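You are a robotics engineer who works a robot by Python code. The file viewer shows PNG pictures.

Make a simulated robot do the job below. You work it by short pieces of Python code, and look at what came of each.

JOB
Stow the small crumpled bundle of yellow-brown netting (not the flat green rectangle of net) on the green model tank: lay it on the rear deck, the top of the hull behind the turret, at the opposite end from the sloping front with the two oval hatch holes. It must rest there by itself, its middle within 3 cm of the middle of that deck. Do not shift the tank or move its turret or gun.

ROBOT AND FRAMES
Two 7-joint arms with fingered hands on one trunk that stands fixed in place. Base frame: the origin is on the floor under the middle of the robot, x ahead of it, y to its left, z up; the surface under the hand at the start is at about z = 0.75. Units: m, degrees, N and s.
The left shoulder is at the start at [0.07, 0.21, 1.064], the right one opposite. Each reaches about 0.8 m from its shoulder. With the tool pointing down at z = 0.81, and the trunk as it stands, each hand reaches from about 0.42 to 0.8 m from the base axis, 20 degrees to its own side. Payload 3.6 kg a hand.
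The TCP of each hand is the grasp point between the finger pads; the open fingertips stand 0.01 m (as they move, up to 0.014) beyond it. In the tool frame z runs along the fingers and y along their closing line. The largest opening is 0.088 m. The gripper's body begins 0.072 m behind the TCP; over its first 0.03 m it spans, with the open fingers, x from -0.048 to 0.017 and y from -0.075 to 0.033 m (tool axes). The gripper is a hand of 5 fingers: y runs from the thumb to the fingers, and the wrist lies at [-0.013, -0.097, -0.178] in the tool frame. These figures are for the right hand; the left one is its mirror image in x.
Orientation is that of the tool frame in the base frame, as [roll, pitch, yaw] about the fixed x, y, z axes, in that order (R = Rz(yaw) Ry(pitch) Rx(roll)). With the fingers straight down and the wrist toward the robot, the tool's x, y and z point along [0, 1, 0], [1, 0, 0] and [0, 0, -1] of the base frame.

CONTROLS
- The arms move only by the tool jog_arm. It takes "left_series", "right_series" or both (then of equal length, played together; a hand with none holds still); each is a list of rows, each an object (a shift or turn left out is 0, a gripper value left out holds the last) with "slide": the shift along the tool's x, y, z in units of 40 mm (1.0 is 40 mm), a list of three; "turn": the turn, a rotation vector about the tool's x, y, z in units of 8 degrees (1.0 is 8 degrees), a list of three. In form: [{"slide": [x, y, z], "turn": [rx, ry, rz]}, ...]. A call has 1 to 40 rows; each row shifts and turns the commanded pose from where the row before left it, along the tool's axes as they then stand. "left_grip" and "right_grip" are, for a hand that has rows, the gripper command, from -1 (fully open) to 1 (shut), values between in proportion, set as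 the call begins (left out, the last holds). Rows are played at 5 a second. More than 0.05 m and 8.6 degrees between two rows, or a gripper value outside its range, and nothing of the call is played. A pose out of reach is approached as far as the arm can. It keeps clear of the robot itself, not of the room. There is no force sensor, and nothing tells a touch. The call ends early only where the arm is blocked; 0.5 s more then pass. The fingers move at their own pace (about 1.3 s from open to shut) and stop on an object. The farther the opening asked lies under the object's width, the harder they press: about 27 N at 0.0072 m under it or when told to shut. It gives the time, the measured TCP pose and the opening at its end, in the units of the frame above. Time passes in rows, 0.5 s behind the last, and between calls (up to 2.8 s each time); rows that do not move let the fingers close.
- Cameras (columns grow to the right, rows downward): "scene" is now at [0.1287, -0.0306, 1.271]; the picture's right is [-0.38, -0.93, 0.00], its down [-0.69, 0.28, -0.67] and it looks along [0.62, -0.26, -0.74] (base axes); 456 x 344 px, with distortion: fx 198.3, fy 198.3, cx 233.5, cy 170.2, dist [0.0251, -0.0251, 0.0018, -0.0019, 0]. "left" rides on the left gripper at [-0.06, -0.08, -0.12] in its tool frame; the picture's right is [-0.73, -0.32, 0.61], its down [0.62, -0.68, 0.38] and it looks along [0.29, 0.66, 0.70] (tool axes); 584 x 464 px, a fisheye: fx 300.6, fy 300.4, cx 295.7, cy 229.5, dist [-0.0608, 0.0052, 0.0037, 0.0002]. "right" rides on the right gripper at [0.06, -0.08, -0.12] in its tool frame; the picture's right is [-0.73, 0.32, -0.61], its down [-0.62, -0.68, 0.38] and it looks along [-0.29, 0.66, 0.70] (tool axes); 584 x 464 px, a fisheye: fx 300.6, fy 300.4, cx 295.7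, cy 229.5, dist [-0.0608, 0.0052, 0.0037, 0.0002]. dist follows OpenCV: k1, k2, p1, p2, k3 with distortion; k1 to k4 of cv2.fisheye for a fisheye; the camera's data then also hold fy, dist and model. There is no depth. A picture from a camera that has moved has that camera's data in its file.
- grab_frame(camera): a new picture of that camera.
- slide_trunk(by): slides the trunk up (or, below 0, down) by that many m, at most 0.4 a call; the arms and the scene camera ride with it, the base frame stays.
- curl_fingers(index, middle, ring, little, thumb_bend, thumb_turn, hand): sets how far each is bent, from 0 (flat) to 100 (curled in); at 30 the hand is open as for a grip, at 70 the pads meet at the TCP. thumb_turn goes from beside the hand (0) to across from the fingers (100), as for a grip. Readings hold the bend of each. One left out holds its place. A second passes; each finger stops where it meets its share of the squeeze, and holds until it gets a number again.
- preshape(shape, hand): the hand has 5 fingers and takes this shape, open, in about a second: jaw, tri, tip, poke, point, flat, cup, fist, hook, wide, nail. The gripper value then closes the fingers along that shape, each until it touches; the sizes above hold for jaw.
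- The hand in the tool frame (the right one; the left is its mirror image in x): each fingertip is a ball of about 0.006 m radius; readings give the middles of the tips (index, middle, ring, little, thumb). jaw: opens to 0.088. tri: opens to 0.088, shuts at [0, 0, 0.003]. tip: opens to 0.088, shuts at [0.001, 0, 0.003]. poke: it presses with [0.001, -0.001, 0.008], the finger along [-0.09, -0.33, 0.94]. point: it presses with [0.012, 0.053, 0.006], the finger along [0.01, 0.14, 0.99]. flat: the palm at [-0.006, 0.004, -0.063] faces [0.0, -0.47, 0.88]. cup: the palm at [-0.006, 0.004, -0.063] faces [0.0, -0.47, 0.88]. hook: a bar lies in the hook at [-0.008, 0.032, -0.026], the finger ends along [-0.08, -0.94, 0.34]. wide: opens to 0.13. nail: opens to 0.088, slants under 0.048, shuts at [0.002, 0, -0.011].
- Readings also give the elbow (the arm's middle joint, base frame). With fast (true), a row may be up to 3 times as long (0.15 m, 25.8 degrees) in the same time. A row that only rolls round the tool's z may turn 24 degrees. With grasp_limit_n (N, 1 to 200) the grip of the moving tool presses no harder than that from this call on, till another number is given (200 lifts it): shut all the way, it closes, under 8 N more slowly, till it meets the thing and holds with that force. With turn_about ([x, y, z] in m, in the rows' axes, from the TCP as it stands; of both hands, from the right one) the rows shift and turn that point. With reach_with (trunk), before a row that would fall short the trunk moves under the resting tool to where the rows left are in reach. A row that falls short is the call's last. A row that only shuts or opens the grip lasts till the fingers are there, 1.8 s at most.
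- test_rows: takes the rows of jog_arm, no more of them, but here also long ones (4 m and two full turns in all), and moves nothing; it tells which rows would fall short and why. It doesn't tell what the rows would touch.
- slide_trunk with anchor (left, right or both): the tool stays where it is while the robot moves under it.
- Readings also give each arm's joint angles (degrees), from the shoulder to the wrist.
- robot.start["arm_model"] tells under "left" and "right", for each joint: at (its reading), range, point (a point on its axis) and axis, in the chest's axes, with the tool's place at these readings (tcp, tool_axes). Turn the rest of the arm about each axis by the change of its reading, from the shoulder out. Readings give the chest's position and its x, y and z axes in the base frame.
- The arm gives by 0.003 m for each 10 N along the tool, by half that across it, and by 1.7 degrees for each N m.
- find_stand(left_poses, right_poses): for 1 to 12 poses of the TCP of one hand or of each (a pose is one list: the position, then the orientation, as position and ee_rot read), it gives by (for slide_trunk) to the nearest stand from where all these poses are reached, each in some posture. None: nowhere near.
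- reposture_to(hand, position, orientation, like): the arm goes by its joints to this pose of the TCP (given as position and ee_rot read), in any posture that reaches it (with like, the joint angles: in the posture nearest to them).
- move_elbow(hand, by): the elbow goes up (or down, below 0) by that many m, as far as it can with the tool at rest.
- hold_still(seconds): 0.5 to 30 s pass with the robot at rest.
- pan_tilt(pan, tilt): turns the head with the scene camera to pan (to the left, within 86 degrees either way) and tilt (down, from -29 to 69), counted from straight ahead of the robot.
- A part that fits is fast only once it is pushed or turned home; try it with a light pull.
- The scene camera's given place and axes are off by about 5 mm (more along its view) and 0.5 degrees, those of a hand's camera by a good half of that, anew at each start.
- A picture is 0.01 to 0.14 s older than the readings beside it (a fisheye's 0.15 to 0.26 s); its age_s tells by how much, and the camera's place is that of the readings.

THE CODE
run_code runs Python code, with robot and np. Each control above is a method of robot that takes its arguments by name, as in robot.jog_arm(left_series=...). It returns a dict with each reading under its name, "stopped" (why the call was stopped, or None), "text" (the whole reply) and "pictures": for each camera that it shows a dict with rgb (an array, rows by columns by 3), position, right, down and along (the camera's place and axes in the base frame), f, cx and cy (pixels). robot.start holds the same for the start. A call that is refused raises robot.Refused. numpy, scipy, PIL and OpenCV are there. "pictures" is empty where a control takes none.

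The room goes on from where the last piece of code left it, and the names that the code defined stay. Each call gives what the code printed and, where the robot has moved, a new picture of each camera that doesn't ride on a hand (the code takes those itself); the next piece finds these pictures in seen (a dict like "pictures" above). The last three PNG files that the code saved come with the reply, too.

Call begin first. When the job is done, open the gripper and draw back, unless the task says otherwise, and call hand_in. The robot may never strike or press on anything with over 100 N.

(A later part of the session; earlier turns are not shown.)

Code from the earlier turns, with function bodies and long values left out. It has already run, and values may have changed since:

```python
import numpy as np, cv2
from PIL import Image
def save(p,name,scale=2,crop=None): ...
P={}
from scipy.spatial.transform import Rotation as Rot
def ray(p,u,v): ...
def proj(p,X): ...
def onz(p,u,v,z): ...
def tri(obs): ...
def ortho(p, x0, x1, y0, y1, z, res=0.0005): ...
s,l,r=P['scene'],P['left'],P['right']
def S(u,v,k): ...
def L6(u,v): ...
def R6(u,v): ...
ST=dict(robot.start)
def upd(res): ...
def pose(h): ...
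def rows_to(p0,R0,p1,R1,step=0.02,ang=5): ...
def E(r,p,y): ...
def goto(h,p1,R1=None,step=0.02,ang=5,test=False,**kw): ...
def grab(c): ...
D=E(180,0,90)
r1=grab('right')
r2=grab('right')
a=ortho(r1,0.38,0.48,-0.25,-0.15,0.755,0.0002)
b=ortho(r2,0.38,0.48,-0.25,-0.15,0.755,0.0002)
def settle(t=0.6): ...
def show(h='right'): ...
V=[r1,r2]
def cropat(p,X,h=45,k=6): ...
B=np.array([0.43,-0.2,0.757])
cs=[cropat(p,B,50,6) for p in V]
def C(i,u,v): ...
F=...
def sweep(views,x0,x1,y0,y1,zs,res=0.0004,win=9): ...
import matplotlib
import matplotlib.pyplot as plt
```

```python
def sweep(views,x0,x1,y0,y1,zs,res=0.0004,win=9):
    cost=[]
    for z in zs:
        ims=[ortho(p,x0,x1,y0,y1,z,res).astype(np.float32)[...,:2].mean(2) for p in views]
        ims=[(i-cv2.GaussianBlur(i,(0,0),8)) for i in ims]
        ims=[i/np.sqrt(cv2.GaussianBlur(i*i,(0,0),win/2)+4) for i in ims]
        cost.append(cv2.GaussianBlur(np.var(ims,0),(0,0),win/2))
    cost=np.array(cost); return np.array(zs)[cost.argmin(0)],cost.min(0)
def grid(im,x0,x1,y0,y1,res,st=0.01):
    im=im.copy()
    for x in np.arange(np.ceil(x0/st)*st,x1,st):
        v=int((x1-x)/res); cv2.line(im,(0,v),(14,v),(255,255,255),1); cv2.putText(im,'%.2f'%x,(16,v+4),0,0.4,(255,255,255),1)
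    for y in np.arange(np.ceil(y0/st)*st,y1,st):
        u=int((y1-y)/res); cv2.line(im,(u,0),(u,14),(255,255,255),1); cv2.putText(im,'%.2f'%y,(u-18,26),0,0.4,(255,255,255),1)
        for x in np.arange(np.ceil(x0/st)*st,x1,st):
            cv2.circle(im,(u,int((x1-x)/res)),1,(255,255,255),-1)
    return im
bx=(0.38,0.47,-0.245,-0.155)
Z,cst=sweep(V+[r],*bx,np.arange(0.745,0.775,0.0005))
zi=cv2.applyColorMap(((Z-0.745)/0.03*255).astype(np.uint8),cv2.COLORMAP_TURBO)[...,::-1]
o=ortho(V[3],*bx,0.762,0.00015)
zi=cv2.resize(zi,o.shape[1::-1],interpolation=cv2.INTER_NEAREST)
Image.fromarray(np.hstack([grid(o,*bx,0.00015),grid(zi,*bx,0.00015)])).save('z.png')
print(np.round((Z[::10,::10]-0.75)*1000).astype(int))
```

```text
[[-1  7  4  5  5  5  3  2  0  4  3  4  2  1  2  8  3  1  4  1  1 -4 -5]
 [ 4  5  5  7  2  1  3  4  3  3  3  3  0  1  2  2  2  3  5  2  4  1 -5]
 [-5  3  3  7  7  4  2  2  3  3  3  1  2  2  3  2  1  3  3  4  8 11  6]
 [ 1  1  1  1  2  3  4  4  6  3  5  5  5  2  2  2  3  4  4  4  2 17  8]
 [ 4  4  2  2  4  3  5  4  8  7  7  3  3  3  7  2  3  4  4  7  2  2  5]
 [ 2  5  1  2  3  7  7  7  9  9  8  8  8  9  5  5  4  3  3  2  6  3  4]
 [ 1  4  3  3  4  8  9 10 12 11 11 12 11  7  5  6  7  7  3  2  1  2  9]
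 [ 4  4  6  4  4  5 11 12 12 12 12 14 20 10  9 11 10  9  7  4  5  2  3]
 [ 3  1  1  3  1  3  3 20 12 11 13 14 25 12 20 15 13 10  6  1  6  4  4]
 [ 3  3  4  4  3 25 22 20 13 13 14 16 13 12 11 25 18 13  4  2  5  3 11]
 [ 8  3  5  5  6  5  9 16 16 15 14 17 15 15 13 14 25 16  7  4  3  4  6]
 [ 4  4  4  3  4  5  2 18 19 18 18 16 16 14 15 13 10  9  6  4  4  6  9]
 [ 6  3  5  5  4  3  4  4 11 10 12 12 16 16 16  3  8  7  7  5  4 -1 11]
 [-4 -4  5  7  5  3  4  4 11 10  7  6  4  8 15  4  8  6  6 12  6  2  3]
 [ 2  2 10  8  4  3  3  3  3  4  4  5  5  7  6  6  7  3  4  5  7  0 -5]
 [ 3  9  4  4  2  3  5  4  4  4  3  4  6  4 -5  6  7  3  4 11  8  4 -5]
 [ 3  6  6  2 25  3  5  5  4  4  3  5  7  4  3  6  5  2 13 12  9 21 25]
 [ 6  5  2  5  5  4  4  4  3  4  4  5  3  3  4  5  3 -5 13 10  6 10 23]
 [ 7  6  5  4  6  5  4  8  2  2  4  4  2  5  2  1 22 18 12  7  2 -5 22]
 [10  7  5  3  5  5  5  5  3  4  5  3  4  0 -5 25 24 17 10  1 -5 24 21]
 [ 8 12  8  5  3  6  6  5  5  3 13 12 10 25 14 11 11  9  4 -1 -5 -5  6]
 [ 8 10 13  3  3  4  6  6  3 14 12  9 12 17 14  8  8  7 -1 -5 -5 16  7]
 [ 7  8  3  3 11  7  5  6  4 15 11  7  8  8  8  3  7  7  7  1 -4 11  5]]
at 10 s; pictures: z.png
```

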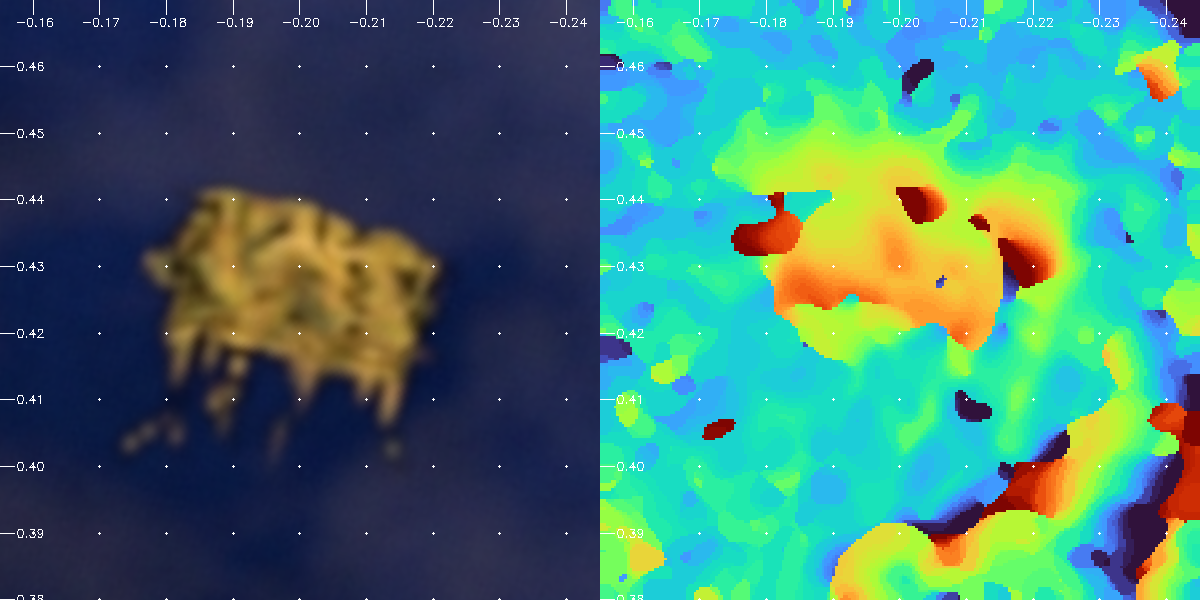

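```python
print('cup rim',tri([(l,*S(636,553,2)),(s,*S(163,582,3))]))
print('ramekin rim',tri([(l,*S(598,440,2)),(s,*S(198,514,3))]))
print('sponge',tri([(l,*S(555,340,2)),(s,*S(217,444,3)),(r,*S(238,32,2))]))
print('lamp shade',tri([(r1,*S(1078,175,2)),(r,*S(1085,378,2)),(r2,*S(1130,135,2))]))
print('plug',tri([(r1,*S(733,80,2)),(r,*S(711,190,2)),(r2,*S(775,45,2))]))
def cam_for(h,p,R):
    sg=1 if h=='right' else -1
    ref=dict(P[h]); p0,R0=np.array(robot.start[h+'_position']),Rot.from_euler('xyz',robot.start[h+'_ee_rot'],degrees=True)
    T=R*R0.inv(); out=dict(ref)
    out['position']=np.array(p)+T.apply(ref['position']-p0)
    for k in['right','down','along']: out[k]=T.apply(ref[k])
    return out
DK=np.array([0.64,0.015,0.818])
for p,R in [([0.62,0.13,0.93],E(180,0,70)),([0.68,0.15,0.90],E(180,0,45)),([0.70,0.14,0.89],E(180,0,40)*Rot.from_euler('x',-25,degrees=True))]:
    c=cam_for('left',p,R); print(p,R.as_euler('xyz',degrees=True),'cam',c['position'],proj(c,DK),'wrist',p+R.apply([0.013,-0.097,-0.178]))
    print(goto('left',p,R,test=True))
```

```text
cup rim (array([0.6314, 0.3099, 0.8051]), [0.0052, 0.0052])
ramekin rim (array([0.7324, 0.3014, 0.794 ]), [0.0042, 0.0042])
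sponge (array([0.8699, 0.3007, 0.7837]), [0.0055, 0.0076, 0.0021])
lamp shade (array([ 0.7721, -0.3551,  1.1027]), [0.0002, 0.0008, 0.0008])
plug (array([ 1.0385, -0.1661,  0.8827]), [0.0016, 0.0004, 0.0014])
[0.62, 0.13, 0.93] [-180.    0.   70.] cam [0.526  0.0992 1.0493] [[438.6351 196.1572]] wrist [0.5333 0.1754 1.108 ]
every row is in reach
left fingertips at the last pose, as now bent (base frame): [[0.664, 0.108, 0.929], [0.669, 0.121, 0.928], [0.674, 0.134, 0.931], [0.677, 0.147, 0.947], [0.572, 0.146, 0.93]]
[0.68, 0.15, 0.9] [180.   0.  45.] cam [0.5818 0.1618 1.0193] [[442.469  155.4108]] wrist [0.6206 0.2278 1.078 ]
left hand would fall short: row 9, 10 (row 9: joint 1, 2 at its end (1 is at the shoulder); short by 0.018 m and 4.0 degrees; another posture of the arm reaches the last pose; with reach_with the robot looks for a place from which the rows are in reach)
left fingertips at the last pose, as now bent (base frame): [[0.711, 0.111, 0.899], [0.721, 0.12, 0.898], [0.731, 0.13, 0.901], [0.739, 0.141, 0.917], [0.644, 0.184, 0.9]]
[0.7, 0.14, 0.89] [155.   0.  40.] cam [0.5755 0.1934 0.9652] [[481.8427 192.0339]] wrist [0.6051 0.2733 1.0103]
left hand would fall short: row 10, 11, 12 (row 10: joint 1, 5 at its end (1 is at the shoulder); short by 0.008 m and 2.0 degrees; another posture of the arm reaches the last pose; with reach_with the robot looks for a place from which the rows are in reach)
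left fingertips at the last pose, as now bent (base frame): [[0.725, 0.101, 0.91], [0.736, 0.109, 0.91], [0.746, 0.119, 0.913], [0.751, 0.134, 0.926], [0.671, 0.174, 0.869]]
at 10 s; pictures: scene
```

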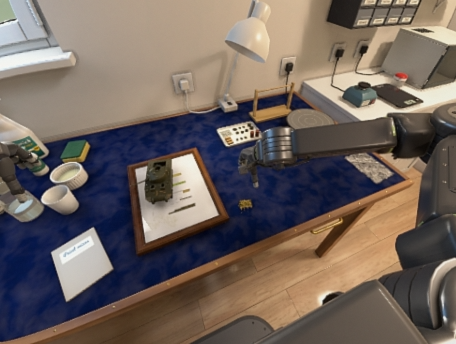

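```python
goto('left',[0.62,0.13,0.93],E(180,0,70));settle();show('left');l1=grab('left')
print(goto('left',[0.70,0.06,0.92],E(180,0,80),test=True))
print(goto('left',[0.69,0.15,0.89],E(180,0,65),test=True))
save(l1,'l.png',2)
bt=(0.56,0.70,-0.05,0.09)
Image.fromarray(grid(ortho(l1,*bt,0.817,0.00015),*bt,0.00015)).save('o.png')
```

```text
left [0.6208, 0.1297, 0.9305] [179.9, -0.2, 70.3] w 0.0879 j [-61.5, 146.8, 55.1, 90.2, 90.5, -41.4, 39.8] elbow [0.3168, 0.3566, 1.1835]
left [0.6209, 0.1298, 0.9304] [179.8, -0.2, 70.2] w 0.0879 j [-61.5, 146.7, 55.0, 90.3, 90.4, -41.3, 39.8] chest [0.0029, -0.0016, 1.0693]
left hand would fall short: row 1, 2, 3, 4, 5, 6 (row 1: joint 1, 2 at its end (1 is at the shoulder); short by 0.009 m and 1.0 degrees; another posture of the arm reaches the last pose; with reach_with the robot looks for a place from which the rows are in reach)
left fingertips at the last pose, as now bent (base frame): [[0.745, 0.046, 0.918], [0.749, 0.059, 0.917], [0.751, 0.073, 0.92], [0.752, 0.086, 0.936], [0.649, 0.068, 0.919]]
left hand would fall short: row 2, 3, 4, 5 (row 2: joint 1, 2 at its end (1 is at the shoulder); short by 0.014 m and 1.0 degrees; another posture of the arm reaches the last pose; with reach_with the robot looks for a place from which the rows are in reach)
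left fingertips at the last pose, as now bent (base frame): [[0.731, 0.124, 0.888], [0.737, 0.136, 0.887], [0.743, 0.149, 0.89], [0.747, 0.161, 0.906], [0.643, 0.171, 0.889]]
at 13 s; pictures: scene, l.png, o.png
```

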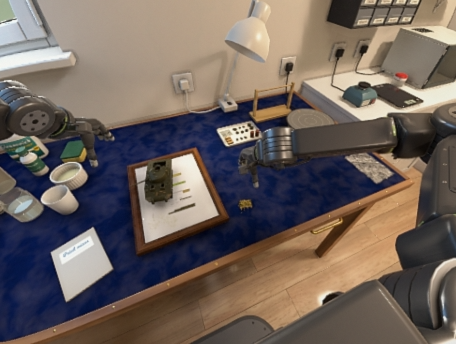

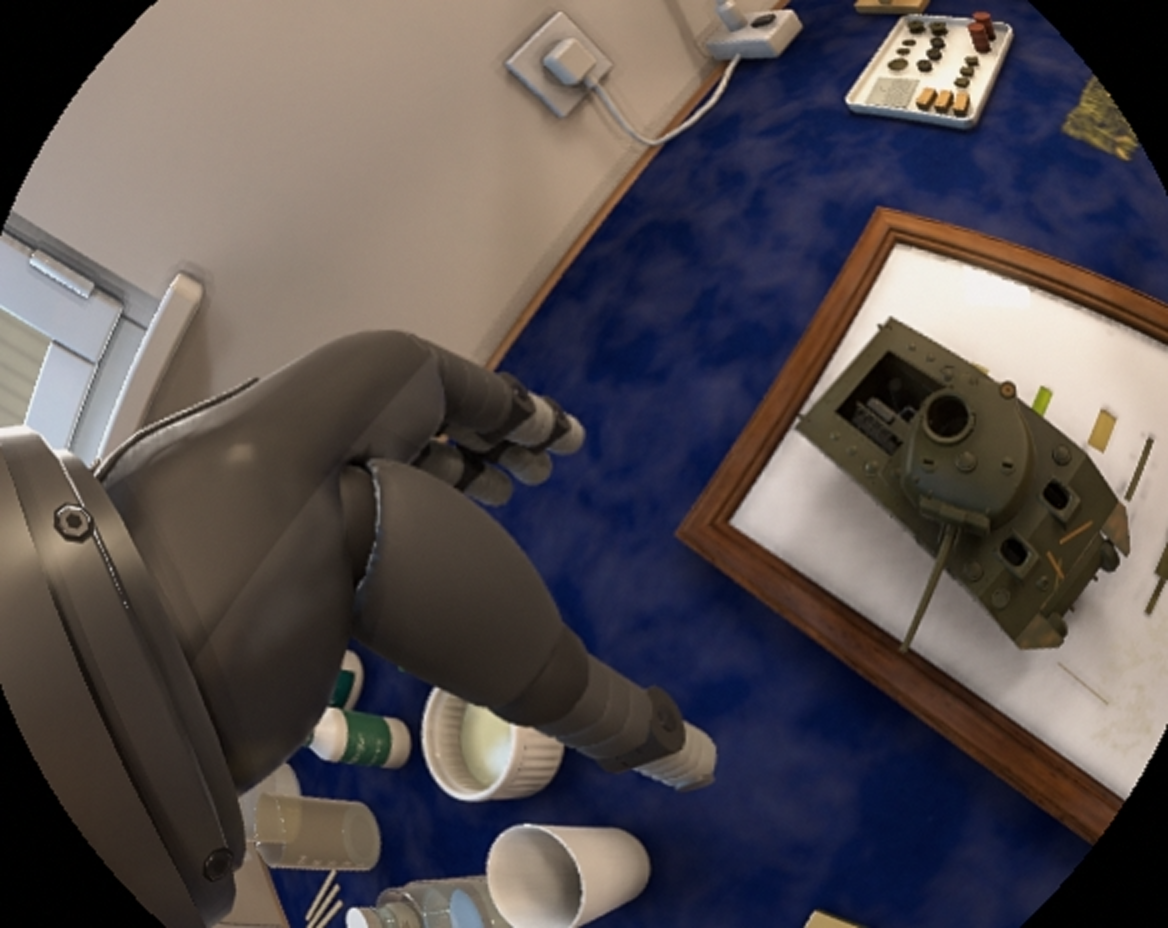

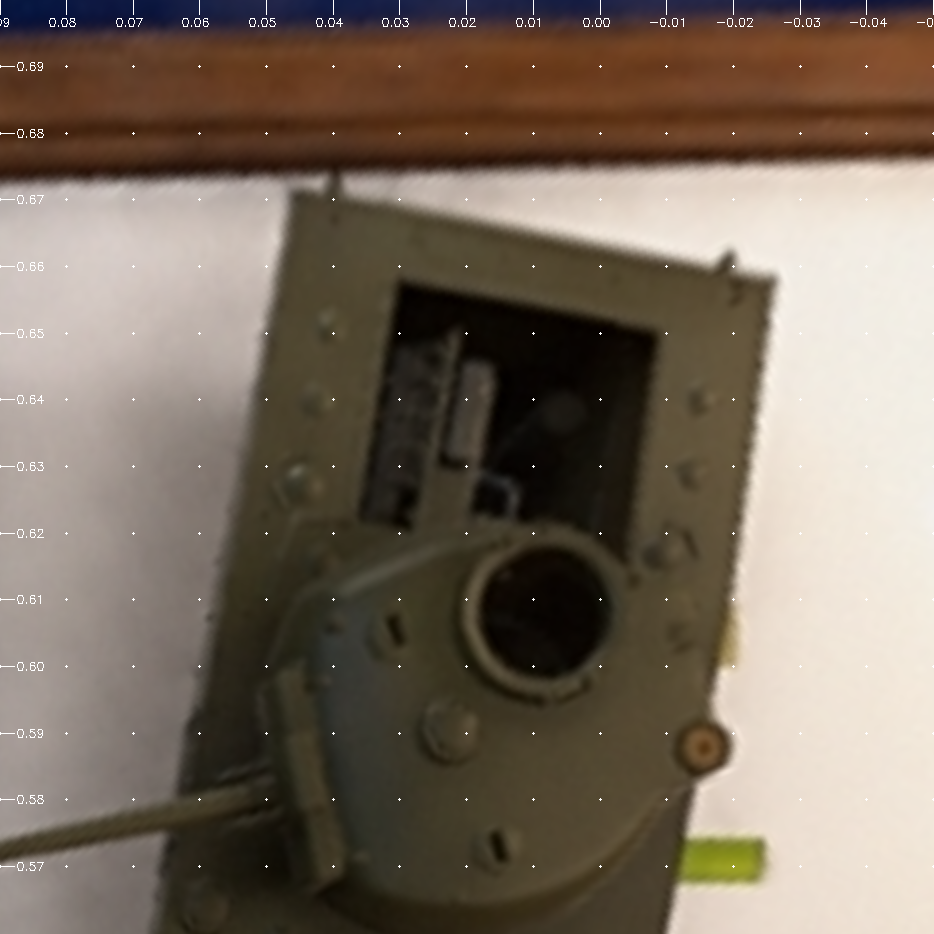

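```python
G=E(180,0,167)
def test_path(h,wps):
    p0,R0=pose(h); rows=[]
    for p,R in wps:
        rows+=rows_to(p0,R0,np.array(p,float),R,0.04,8); p0,R0=np.array(p,float),R
    print(len(rows),robot.test_rows(**{h+'_series':rows[:40]})['text'])
test_path('right',[([0.44,-0.20,0.85],G),([0.427,-0.199,0.76],G),([0.427,-0.199,0.89],G),([0.654,0.023,0.89],G),([0.654,0.023,0.82],G)])
```

```text
27 right hand would fall short: row 7, 8, 9, 10, 18, 19, 20, 21, 22, 23, 24, 25 (row 7: joint 7 at its end (1 is at the shoulder); short by 0.005 m and 7.0 degrees; another posture of the arm reaches the last pose; with reach_with the robot looks for a place from which the rows are in reach)
right fingertips at the last pose, as now bent (base frame): [[0.659, 0.072, 0.819], [0.673, 0.07, 0.818], [0.687, 0.066, 0.821], [0.699, 0.061, 0.837], [0.642, -0.026, 0.82]]
at 13 s; pictures: scene
```

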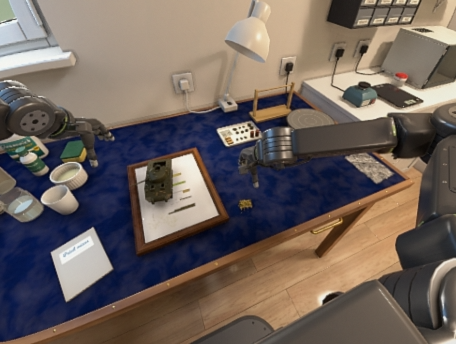

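```python
from scipy.optimize import least_squares
AM=robot.start['arm_model']
def fk(h,q,chest=None,full=False):
    m=AM[h]; R=np.eye(3); t=np.zeros(3); pts=[]
    for i in range(7):
        a=np.array(m['axis'][i]);a=a/np.linalg.norm(a); p=np.array(m['point'][i])
        pts.append(R@p+t)
        Ri=Rot.from_rotvec(a*np.radians(q[i]-m['at'][i])).as_matrix()
        t=t+R@(p-Ri@p); R=R@Ri
    c=np.array(ST['chest position'] if chest is None else chest); CA=np.array(ST['chest axes']).T
    X=c+CA@(R@np.array(m['tcp'])+t); RR=Rot.from_matrix(CA@R@np.array(m['tool_axes']).T)
    if full: return X,RR,[c+CA@p for p in pts]
    return X,RR
print(fk('right',ST['right_joint angles'])[0],ST['right_position'])
def ik(h,p,R,q0,w=0.0003):
    rg=np.array(AM[h]['range']); q0=np.array(q0,float)
    def f(q):
        X,RR=fk(h,q); return np.r_[(X-p)*10,(RR.inv()*R).as_rotvec()*2,(q-q0)*w]
    so=least_squares(f,np.clip(q0,rg[:,0]+1,rg[:,1]-1),bounds=(rg[:,0],rg[:,1]))
    X,RR,pts=fk(h,so.x,full=True)
    return so.x.round(0),round(float(np.linalg.norm(X-p)),4),round(float(np.degrees((RR.inv()*R).magnitude())),1),pts[3]
for q0 in [[98,65,-112,127,-133,62,-170],[98,65,-112,127,47,-62,0],[70,65,-90,110,47,-62,0]]:
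    print(q0)
    for p in [[0.46,-0.22,0.95],[0.427,-0.199,0.76],[0.427,-0.199,0.89],[0.654,0.023,0.89],[0.654,0.023,0.82]]:
        print('  ',p,ik('right',np.array(p),G,q0))
```

```text
[ 0.479  -0.2309  0.8335] [0.4814, -0.2295, 0.8314]
[98, 65, -112, 127, -133, 62, -170]
   [0.46, -0.22, 0.95] (array([ 146.,   57., -147.,  131.,  -94.,   32., -172.]), 0.0443, 24.1, array([ 0.1912, -0.4613,  1.204 ]))
   [0.427, -0.199, 0.76] (array([ 112.,   55., -147.,  123., -117.,   15., -172.]), 0.0215, 11.4, array([ 0.2549, -0.4536,  1.1188]))
   [0.427, -0.199, 0.89] (array([ 137.,   57., -147.,  134., -100.,   29., -172.]), 0.0342, 17.3, array([ 0.2099, -0.4623,  1.1824]))
   [0.654, 0.023, 0.89] (array([ 107.,   16., -120.,   81.,  -90.,   25., -172.]), 0.0354, 23.2, array([ 0.3635, -0.2722,  1.1413]))
   [0.654, 0.023, 0.82] (array([ 103.,   11., -130.,   78.,  -90.,   14., -172.]), 0.033, 21.7, array([ 0.3711, -0.2509,  1.1221]))
[98, 65, -112, 127, 47, -62, 0]
   [0.46, -0.22, 0.95] (array([ 97.,  67., -88., 108., 118., -68., -39.]), 0.0, 0.0, array([ 0.2135, -0.4842,  1.0876]))
   [0.427, -0.199, 0.76] (array([  78.,   67., -100.,  112.,  103.,  -42.,  -43.]), 0.0, 0.0, array([ 0.2129, -0.4827,  1.0329]))
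   [0.427, -0.199, 0.89] (array([ 94.,  71., -95., 118., 111., -57., -36.]), 0.0, 0.0, array([ 0.1996, -0.4916,  1.0751]))
   [0.654, 0.023, 0.89] (array([ 84.,   1., -70.,  32.,  98., -71., -51.]), 0.0001, 0.0, array([ 0.3768, -0.1919,  1.0491]))
   [0.654, 0.023, 0.82] (array([ 78.,  -1., -70.,  27.,  97., -66., -57.]), 0.0002, 0.1, array([ 0.3719, -0.1803,  1.0164]))
[70, 65, -90, 110, 47, -62, 0]
   [0.46, -0.22, 0.95] (array([ 78.,  66., -64., 108., 111., -75., -36.]), 0.0, 0.0, array([ 0.2203, -0.4804,  1.05  ]))
   [0.427, -0.199, 0.76] (array([ 60.,  67., -79., 112.,  97., -49., -42.]), 0.0, 0.0, array([ 0.2005, -0.4825,  1.0001]))
   [0.427, -0.199, 0.89] (array([ 73.,  70., -71., 118., 106., -64., -33.]), 0.0, 0.0, array([ 0.1999, -0.49  ,  1.0401]))
   [0.654, 0.023, 0.89] (array([ 82.,   0., -60.,  32.,  88., -74., -51.]), 0.0001, 0.0, array([ 0.3757, -0.1874,  1.0397]))
   [0.654, 0.023, 0.82] (array([ 76.,  -2., -60.,  27.,  87., -69., -57.]), 0.0002, 0.1, array([ 0.3702, -0.1768,  1.0095]))
at 13 s; pictures: none, as the robot has not moved
```

```python
goto('right',[0.47,-0.21,0.95],E(180,0,110));settle();show();V.append(grab('right'))
qa=np.array(ST['right_joint angles']); qb=ik('right',np.array([0.47,-0.21,0.95]),E(180,0,140),[97,67,-95,115,90,-68,-20]); print(qb); qb=qb[0]
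for t in np.linspace(0,1,11):
    X,RR,pts=fk('right',qa+(qb-qa)*t,full=True); print(round(t,1),X,'cam',X+RR.apply([0.06,-0.08,-0.12]),'wrist',pts[5])
save(V[-1],'r.png',2)
```

```text
right [0.4718, -0.2121, 0.9497] [-180.0, -0.1, 110.0] w 0.0876 j [113.4, 68.6, -104.1, 126.8, -103.0, 62.4, -136.9] elbow [0.1982, -0.4865, 1.1175]
right [0.4719, -0.212, 0.9496] [-180.0, -0.1, 110.0] w 0.0876 j [113.5, 68.5, -104.2, 126.8, -103.0, 62.3, -136.8] chest [0.0028, -0.0016, 1.0693]
(array([ 99.,  69., -90., 117.,  98., -60.,  -2.]), 0.0, 0.0, array([ 0.2036, -0.4888,  1.0911]))
0.0 [ 0.4681 -0.2121  0.9522] cam [ 0.3721 -0.1835  1.072 ] wrist [ 0.3809 -0.2575  1.1296]
0.1 [ 0.4386 -0.1413  0.9742] cam [ 0.3786 -0.1672  1.116 ] wrist [ 0.385  -0.2603  1.1294]
0.2 [ 0.4269 -0.0913  1.0283] cam [ 0.4025 -0.1745  1.1583] wrist [ 0.389  -0.2632  1.1292]
0.3 [ 0.4416 -0.0724  1.0941] cam [ 0.4382 -0.2021  1.1811] wrist [ 0.393  -0.2662  1.1289]
0.4 [ 0.4803 -0.0854  1.147 ] cam [ 0.4733 -0.239   1.1746] wrist [ 0.3969 -0.2694  1.1285]
0.5 [ 0.5304 -0.1218  1.1677] cam [ 0.4941 -0.2714  1.1414] wrist [ 0.4008 -0.2727  1.1281]
0.6 [ 0.5741 -0.1668  1.1489] cam [ 0.4923 -0.2886  1.0953] wrist [ 0.4046 -0.2761  1.1275]
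0.7 [ 0.5946 -0.2048  1.0978] cam [ 0.4688 -0.287   1.055 ] wrist [ 0.4083 -0.2796  1.1269]
0.8 [ 0.5823 -0.2252  1.0325] cam [ 0.4329 -0.271   1.0351] wrist [ 0.412  -0.2833  1.1262]
0.9 [ 0.5374 -0.2253  0.9754] cam [ 0.3976 -0.2497  1.0407] wrist [ 0.4156 -0.2871  1.1254]
1.0 [ 0.4693 -0.2106  0.9452] cam [ 0.3735 -0.2322  1.0666] wrist [ 0.4191 -0.2911  1.1245]
at 16 s; pictures: scene, r.png
```

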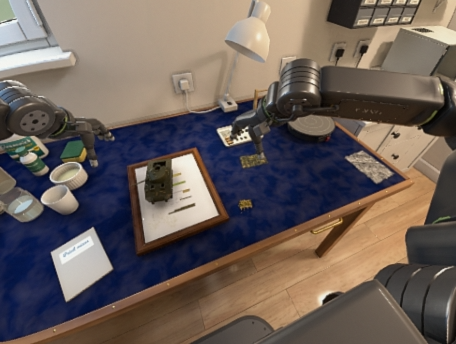

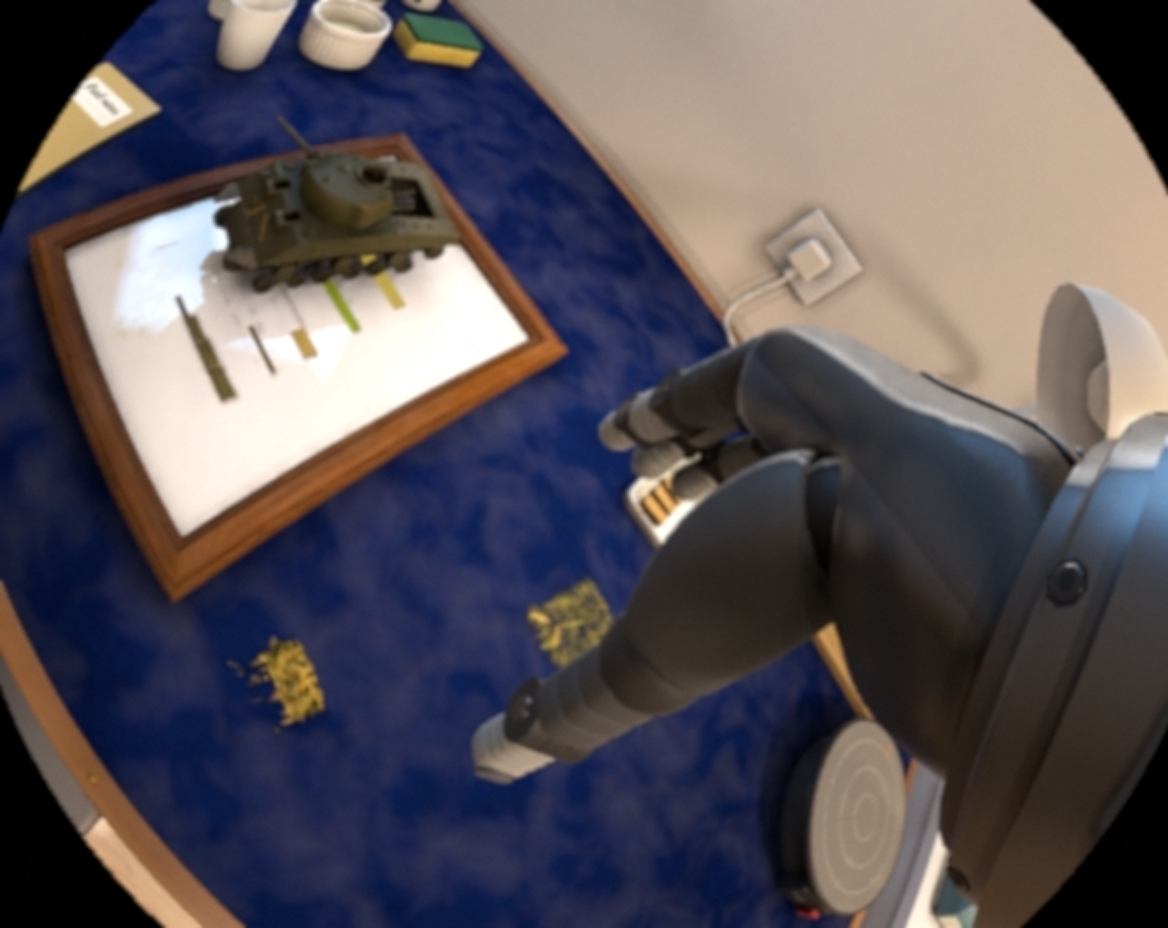

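```python
try:
    res=upd(robot.reposture_to(hand='right',position=[0.47,-0.21,0.95],orientation=[180,0,140],like=[99,69,-90,117,98,-60,-2]))
    print(res['text'])
except robot.Refused as e: print('refused',e)
```

```text
t: 19.5
left_position: [0.6208, 0.1297, 0.9307]
left_ee_rot: [179.8, -0.2, 70.2]
left_width: 0.0879
left_shape: jaw
left_bend: [30.0, 30.0, 30.0, 30.0, 30.0, 97.0]
left_fingertips: [[-0.0051, 0.0492, 0.0025], [0.0092, 0.0503, 0.0031], [0.0238, 0.05, 0.001], [0.0361, 0.0476, -0.0158], [-0.0003, -0.0504, 0.0005]]
left_joint angles: [-61.5, 146.4, 56.0, 90.2, 90.7, -42.3, 39.2]
left_elbow: [0.3142, 0.3578, 1.1758]
right_position: [0.4711, -0.21, 0.9509]
right_ee_rot: [179.9, -0.2, 140.0]
right_width: 0.0876
right_shape: jaw
right_bend: [30.0, 30.0, 30.0, 30.0, 30.0, 97.0]
right_fingertips: [[0.0056, 0.0487, 0.0027], [-0.0093, 0.0499, 0.0032], [-0.0227, 0.0497, -0.0002], [-0.0362, 0.0485, -0.0162], [0.0003, -0.0494, 0.0009]]
right_joint angles: [98.9, 69.7, -87.7, 117.3, 99.0, -60.8, -2.1]
right_elbow: [0.2008, -0.4846, 1.0859]
trunk travel left (down, up): [-0.605, 0.335]
chest position: [0.0032, -0.0005, 1.0638]
chest axes: [[1.0, 0.0, -0.0029], [0.0, 1.0, 0.0006], [0.0029, -0.0006, 1.0]]
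head pan, tilt: [-22.3, 47.8]
at 20 s; pictures: scene
```

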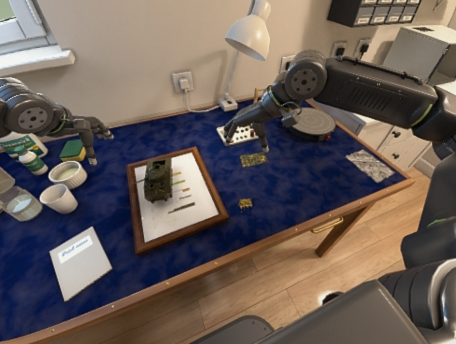

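```python
V.append(grab('right'))
upd(robot.preshape(shape='tri',hand='right')); print(ST['right_width'],ST['right_fingertips'],ST['right_bend'])
def grip(h,g,n=5,**kw):
    upd(robot.jog_arm(**{h+'_series':[{'slide':[0,0,0]}]*n,h+'_grip':g},**kw)); print('grip',g,ST[h+'_width'],ST[h+'_fingertips'],ST[h+'_bend'])
TIPS=[]
for g in [0.05,-0.35]:
    grip('right',g); TIPS.append((grab('right'),np.array(ST['right_fingertips']),pose('right')))
test_path('right',[([0.62,-0.04,0.92],G),([0.654,0.023,0.89],G),([0.654,0.023,0.82],G),([0.654,0.023,0.89],G),([0.427,-0.199,0.89],G),([0.427,-0.199,0.76],G)])
save(TIPS[0][0],'r.png',2)
```

```text
0.0864 [[0.007, 0.0493, 0.0015], [-0.0074, 0.0498, 0.0032], [-0.0215, -0.0056, -0.0444], [-0.0312, -0.0071, -0.0455], [0.0003, -0.0494, 0.0009]] [31.0, 30.0, 93.0, 92.0, 30.0, 97.0]
grip 0.05 0.0413 [[0.0065, 0.0272, 0.0037], [-0.0072, 0.0257, 0.0033], [-0.0205, -0.0066, -0.0459], [-0.0312, -0.0074, -0.0527], [-0.0007, -0.0275, 0.0027]] [51.0, 51.0, 95.0, 96.0, 51.0, 100.0]
grip -0.35 0.0597 [[0.0072, 0.0348, 0.0044], [-0.007, 0.0347, 0.0022], [-0.0205, -0.0066, -0.0459], [-0.0312, -0.0074, -0.0527], [0.0003, -0.0368, 0.002]] [43.0, 43.0, 95.0, 96.0, 43.0, 99.0]
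24 every row is in reach
right fingertips at the last pose, as now bent (base frame): [[0.428, -0.164, 0.755], [0.441, -0.167, 0.756], [0.446, -0.21, 0.805], [0.455, -0.213, 0.811], [0.418, -0.234, 0.756]]
at 24 s; pictures: scene, r.png
```

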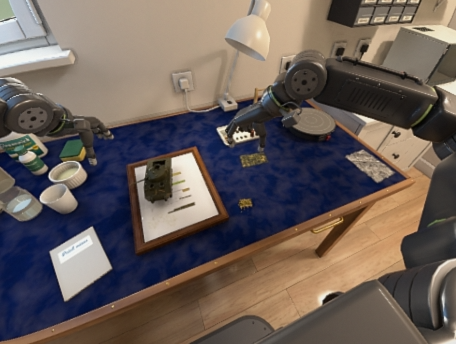

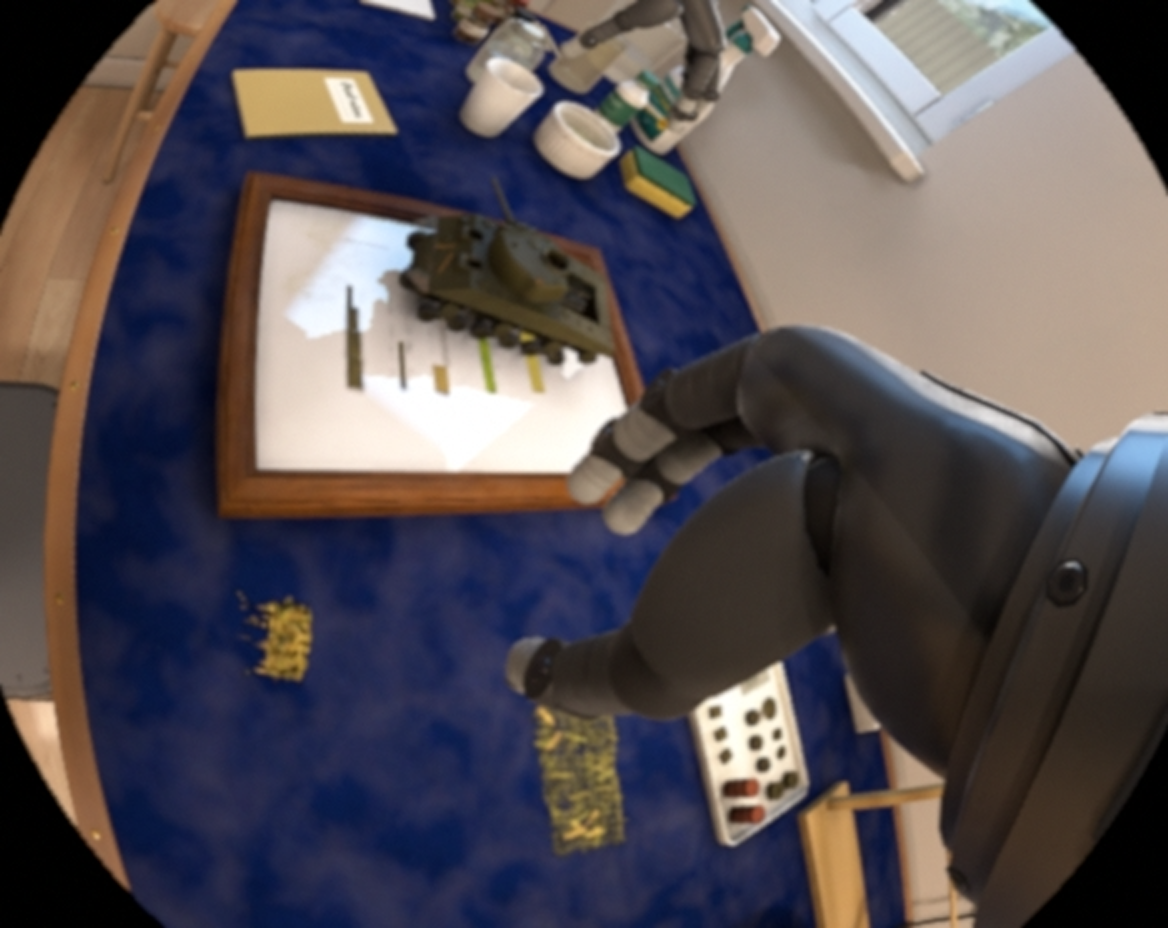

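```python
print(goto('left',[0.62,0.195,0.90],E(180,0,60),test=True))
c=cam_for('left',[0.62,0.195,0.90],E(180,0,60)); print(c['position'],proj(c,DK))
print(goto('left',[0.62,0.19,0.91],E(180,0,65),test=True))
```

```text
every row is in reach
left fingertips at the last pose, as now bent (base frame): [[0.658, 0.166, 0.898], [0.666, 0.177, 0.897], [0.673, 0.189, 0.9], [0.678, 0.202, 0.916], [0.575, 0.22, 0.899]]
[0.5221 0.181  1.0193] [[430.8277 118.0581]]
every row is in reach
left fingertips at the last pose, as now bent (base frame): [[0.661, 0.164, 0.908], [0.667, 0.176, 0.907], [0.673, 0.189, 0.91], [0.677, 0.202, 0.926], [0.573, 0.211, 0.909]]
at 24 s; pictures: scene
```

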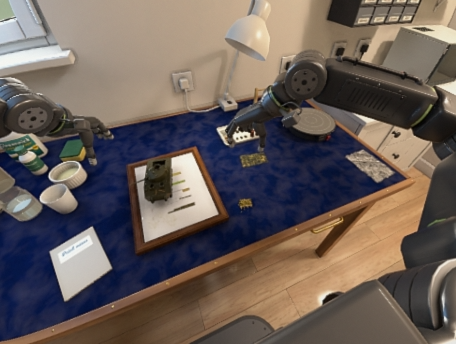

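```python
RL=E(180,0,55)*Rot.from_euler('x',-15,degrees=True)
t=goto('left',[0.665,0.19,0.90],RL,test=True); print(t)
if t.startswith('every'):
    goto('left',[0.665,0.19,0.90],RL)
else:
    goto('left',[0.62,0.195,0.90],E(180,0,60))
settle(); l2=grab('left')
goto('right',[0.56,-0.08,0.92],G);settle();V.append(grab('right'))
goto('right',[0.665,0.0,0.885],G);settle();V.append(grab('right'));l3=grab('left');show();show('left')
T3=(pose('right'),np.array(ST['right_fingertips']))
save(V[-1],'r.png',2);save(l3,'l.png',2)
```

```text
every row is in reach
left fingertips at the last pose, as now bent (base frame): [[0.7, 0.158, 0.911], [0.709, 0.168, 0.91], [0.716, 0.18, 0.913], [0.719, 0.195, 0.928], [0.624, 0.217, 0.886]]
left [0.6627, 0.1907, 0.8992] [165.2, 0.2, 54.8] w 0.0879 j [-66.5, 138.7, 48.3, 82.2, 126.7, -17.0, -16.9] elbow [0.3031, 0.3987, 1.1467]
right [0.5594, -0.0787, 0.9196] [-179.7, 0.3, 166.9] w 0.0597 j [92.1, 37.4, -86.5, 85.6, 109.7, -62.7, -32.4] elbow [0.3322, -0.3738, 1.0732]
right [0.6672, 0.0003, 0.8842] [179.9, 0.0, 167.0] w 0.0597 j [88.1, 3.0, -81.6, 28.9, 111.9, -69.8, -56.3] elbow [0.3767, -0.1996, 1.0569]
right [0.6673, 0.0002, 0.8844] [180.0, 0.1, 166.9] w 0.0597 j [88.2, 3.2, -81.6, 29.2, 111.9, -69.7, -56.1] chest [0.0032, -0.0003, 1.0615]
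left [0.6627, 0.192, 0.8991] [165.1, 0.3, 54.7] w 0.0879 j [-66.0, 138.6, 48.2, 82.4, 126.7, -17.3, -16.7] chest [0.0032, -0.0003, 1.0615]
at 33 s; pictures: scene, r.png, l.png
```

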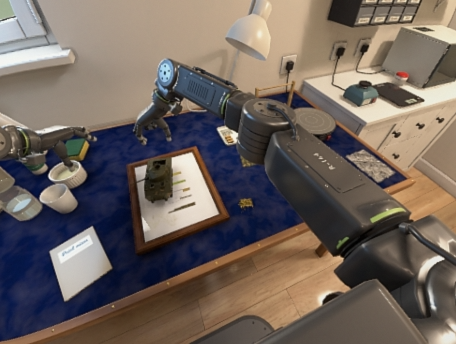

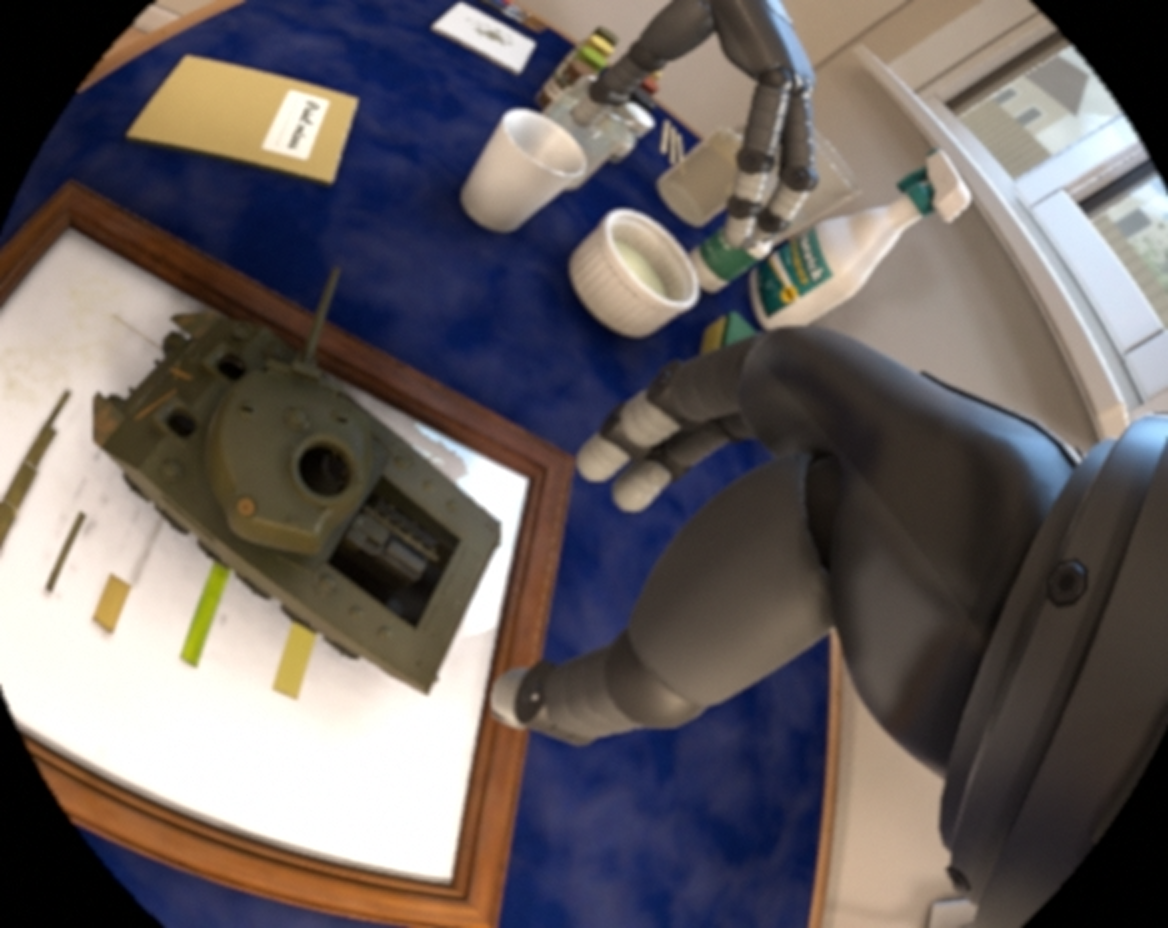

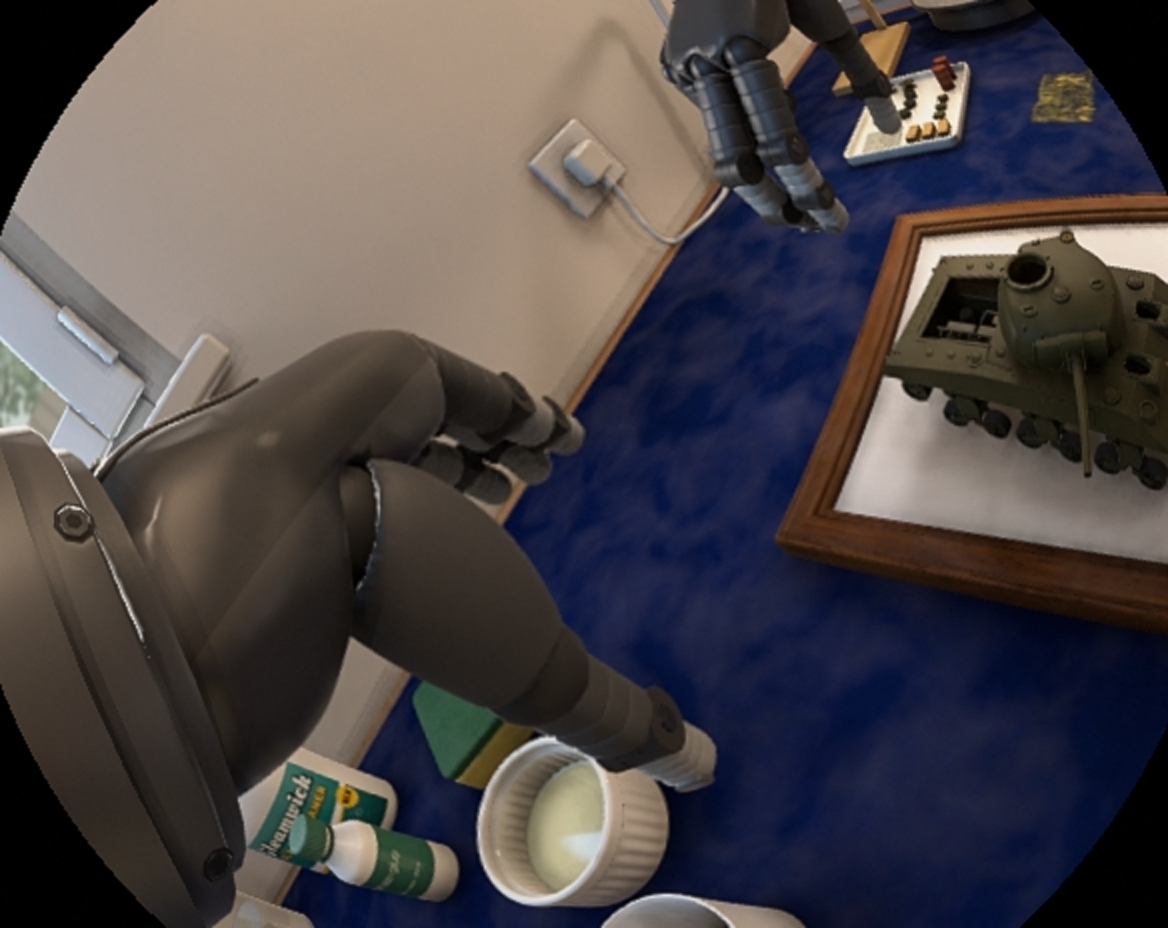

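```python
def draw_pts(p,Xs,crop,k=5,rad=None):
    x0,y0,x1,y1=crop
    im=cv2.resize(p['rgb'][y0:y1,x0:x1],None,fx=k,fy=k,interpolation=cv2.INTER_CUBIC)
    im=(255*(im/255.)**0.7).astype(np.uint8)
    for X in Xs:
        u,v=proj(p,X)[0]; c=(int(round((u-x0+.5)*k-.5)),int(round((v-y0+.5)*k-.5)))
        cv2.circle(im,c,2,(255,0,0),-1)
        if rad: cv2.circle(im,c,int(k*p['f']*rad/np.linalg.norm(X-p['position'])),(255,0,0),1)
    return im
(p3,R3),tips=T3; W=p3+R3.apply(tips[[0,1,4]])
r3=V[-1]
K0=[[0.657,0.0306,0.8148],[0.6478,-0.0062,0.8176],[0.6736,0.0462,0.8111],[0.6566,-0.0242,0.8161],[0.5978,0.0197,0.8426],[0.5808,-0.0022,0.8398]]
Image.fromarray(draw_pts(r3,np.vstack([W,K0]),(100,190,350,380),5,0.006)).save('r.png')
Image.fromarray(draw_pts(l3,np.vstack([W,K0]),(360,20,584,210),5,0.006)).save('l.png')
print(len(V))
```

```text
8
at 33 s; pictures: r.png, l.png
```

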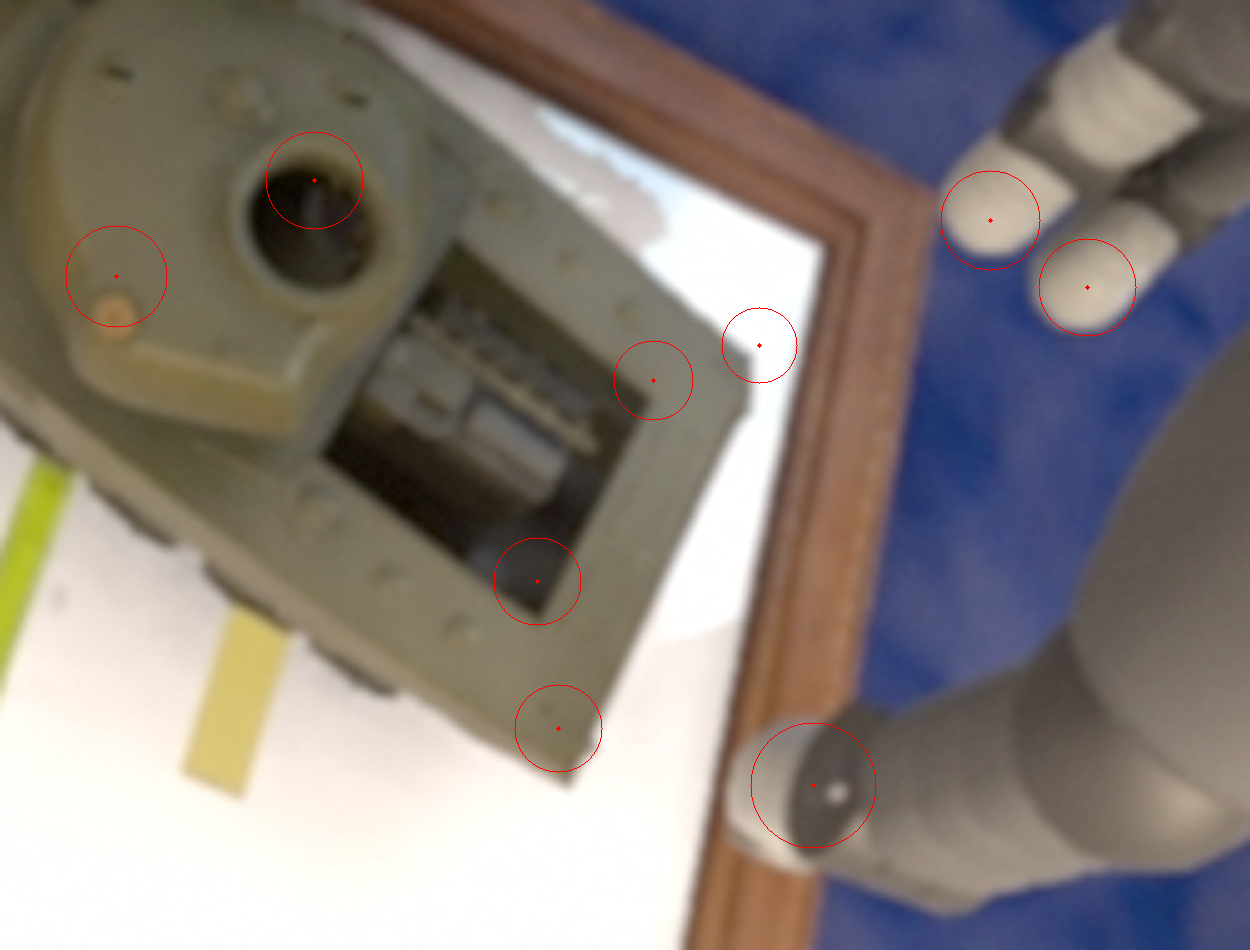

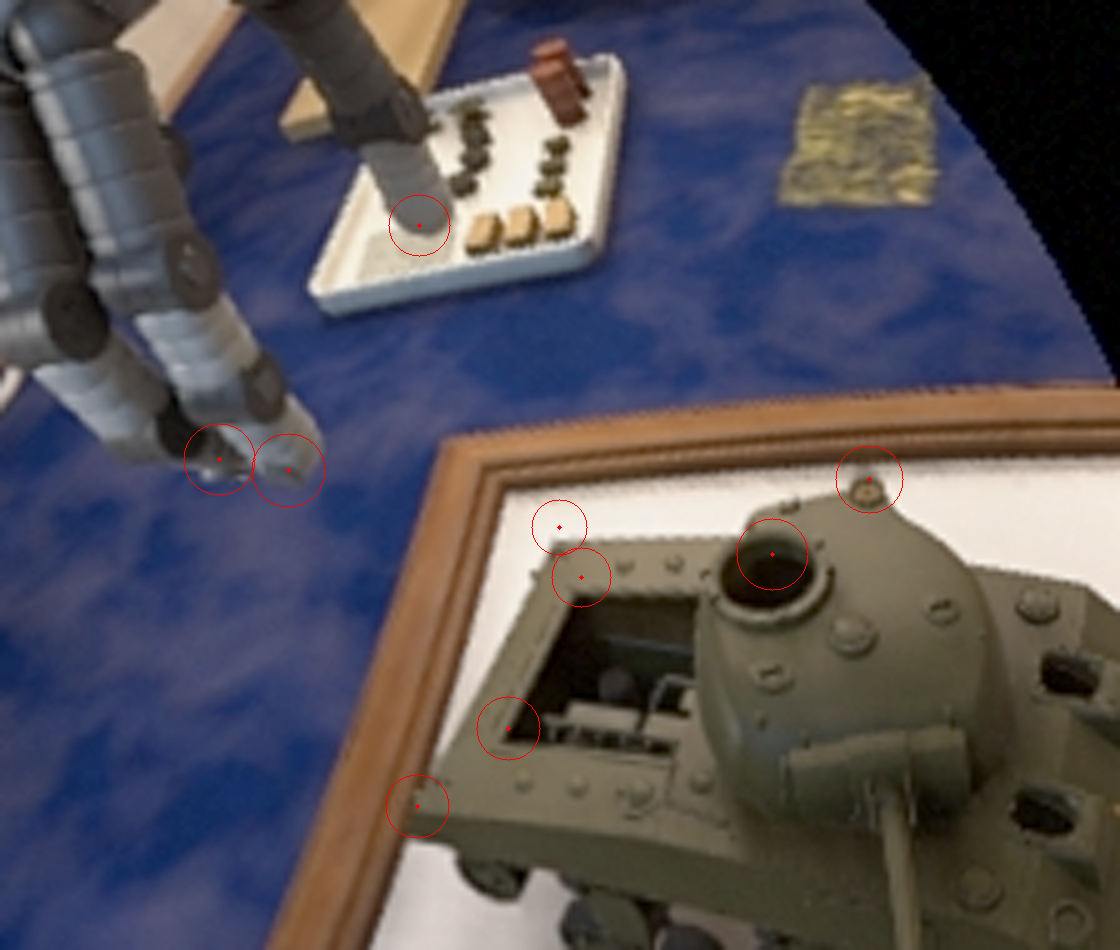

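```python
goto('right',[0.61,-0.03,0.89],G*Rot.from_euler('x',-20,degrees=True));settle();V.append(grab('right'));l4=grab('left');T4=(pose('right'),np.array(ST['right_fingertips']))
goto('right',[0.50,-0.11,0.86],G*Rot.from_euler('y',15,degrees=True));settle();V.append(grab('right'))
goto('right',[0.44,-0.19,0.83],G);settle();V.append(grab('right'))
goto('right',[0.43,-0.199,0.80],G);settle();V.append(grab('right'))
bt=(0.36,0.72,-0.26,0.12)
Image.fromarray(grid(ortho(r,*bt,0.760,0.0004),*bt,0.0004,0.02)).save('o.png')
save(V[-1],'r.png',2)
```

```text
right [0.6083, -0.0309, 0.8897] [159.8, -0.2, 167.3] w 0.06 j [76.4, 31.4, -74.3, 73.0, 117.4, -51.8, -51.0] elbow [0.3424, -0.3444, 1.0114]
right [0.4992, -0.1114, 0.8603] [-179.8, -15.0, 166.6] w 0.06 j [83.0, 45.0, -85.5, 91.0, 117.2, -65.5, -33.1] elbow [0.3067, -0.4054, 1.0384]
right [0.4407, -0.1907, 0.8307] [179.6, 0.1, 167.0] w 0.06 j [77.9, 67.6, -85.6, 115.1, 104.3, -54.0, -37.1] elbow [0.2082, -0.4816, 1.0366]
right [0.4296, -0.1986, 0.8001] [-179.7, 0.3, 167.0] w 0.06 j [77.2, 69.1, -90.8, 116.1, 102.3, -49.4, -39.2] elbow [0.2046, -0.488, 1.0303]
at 41 s; pictures: scene, o.png, r.png
```

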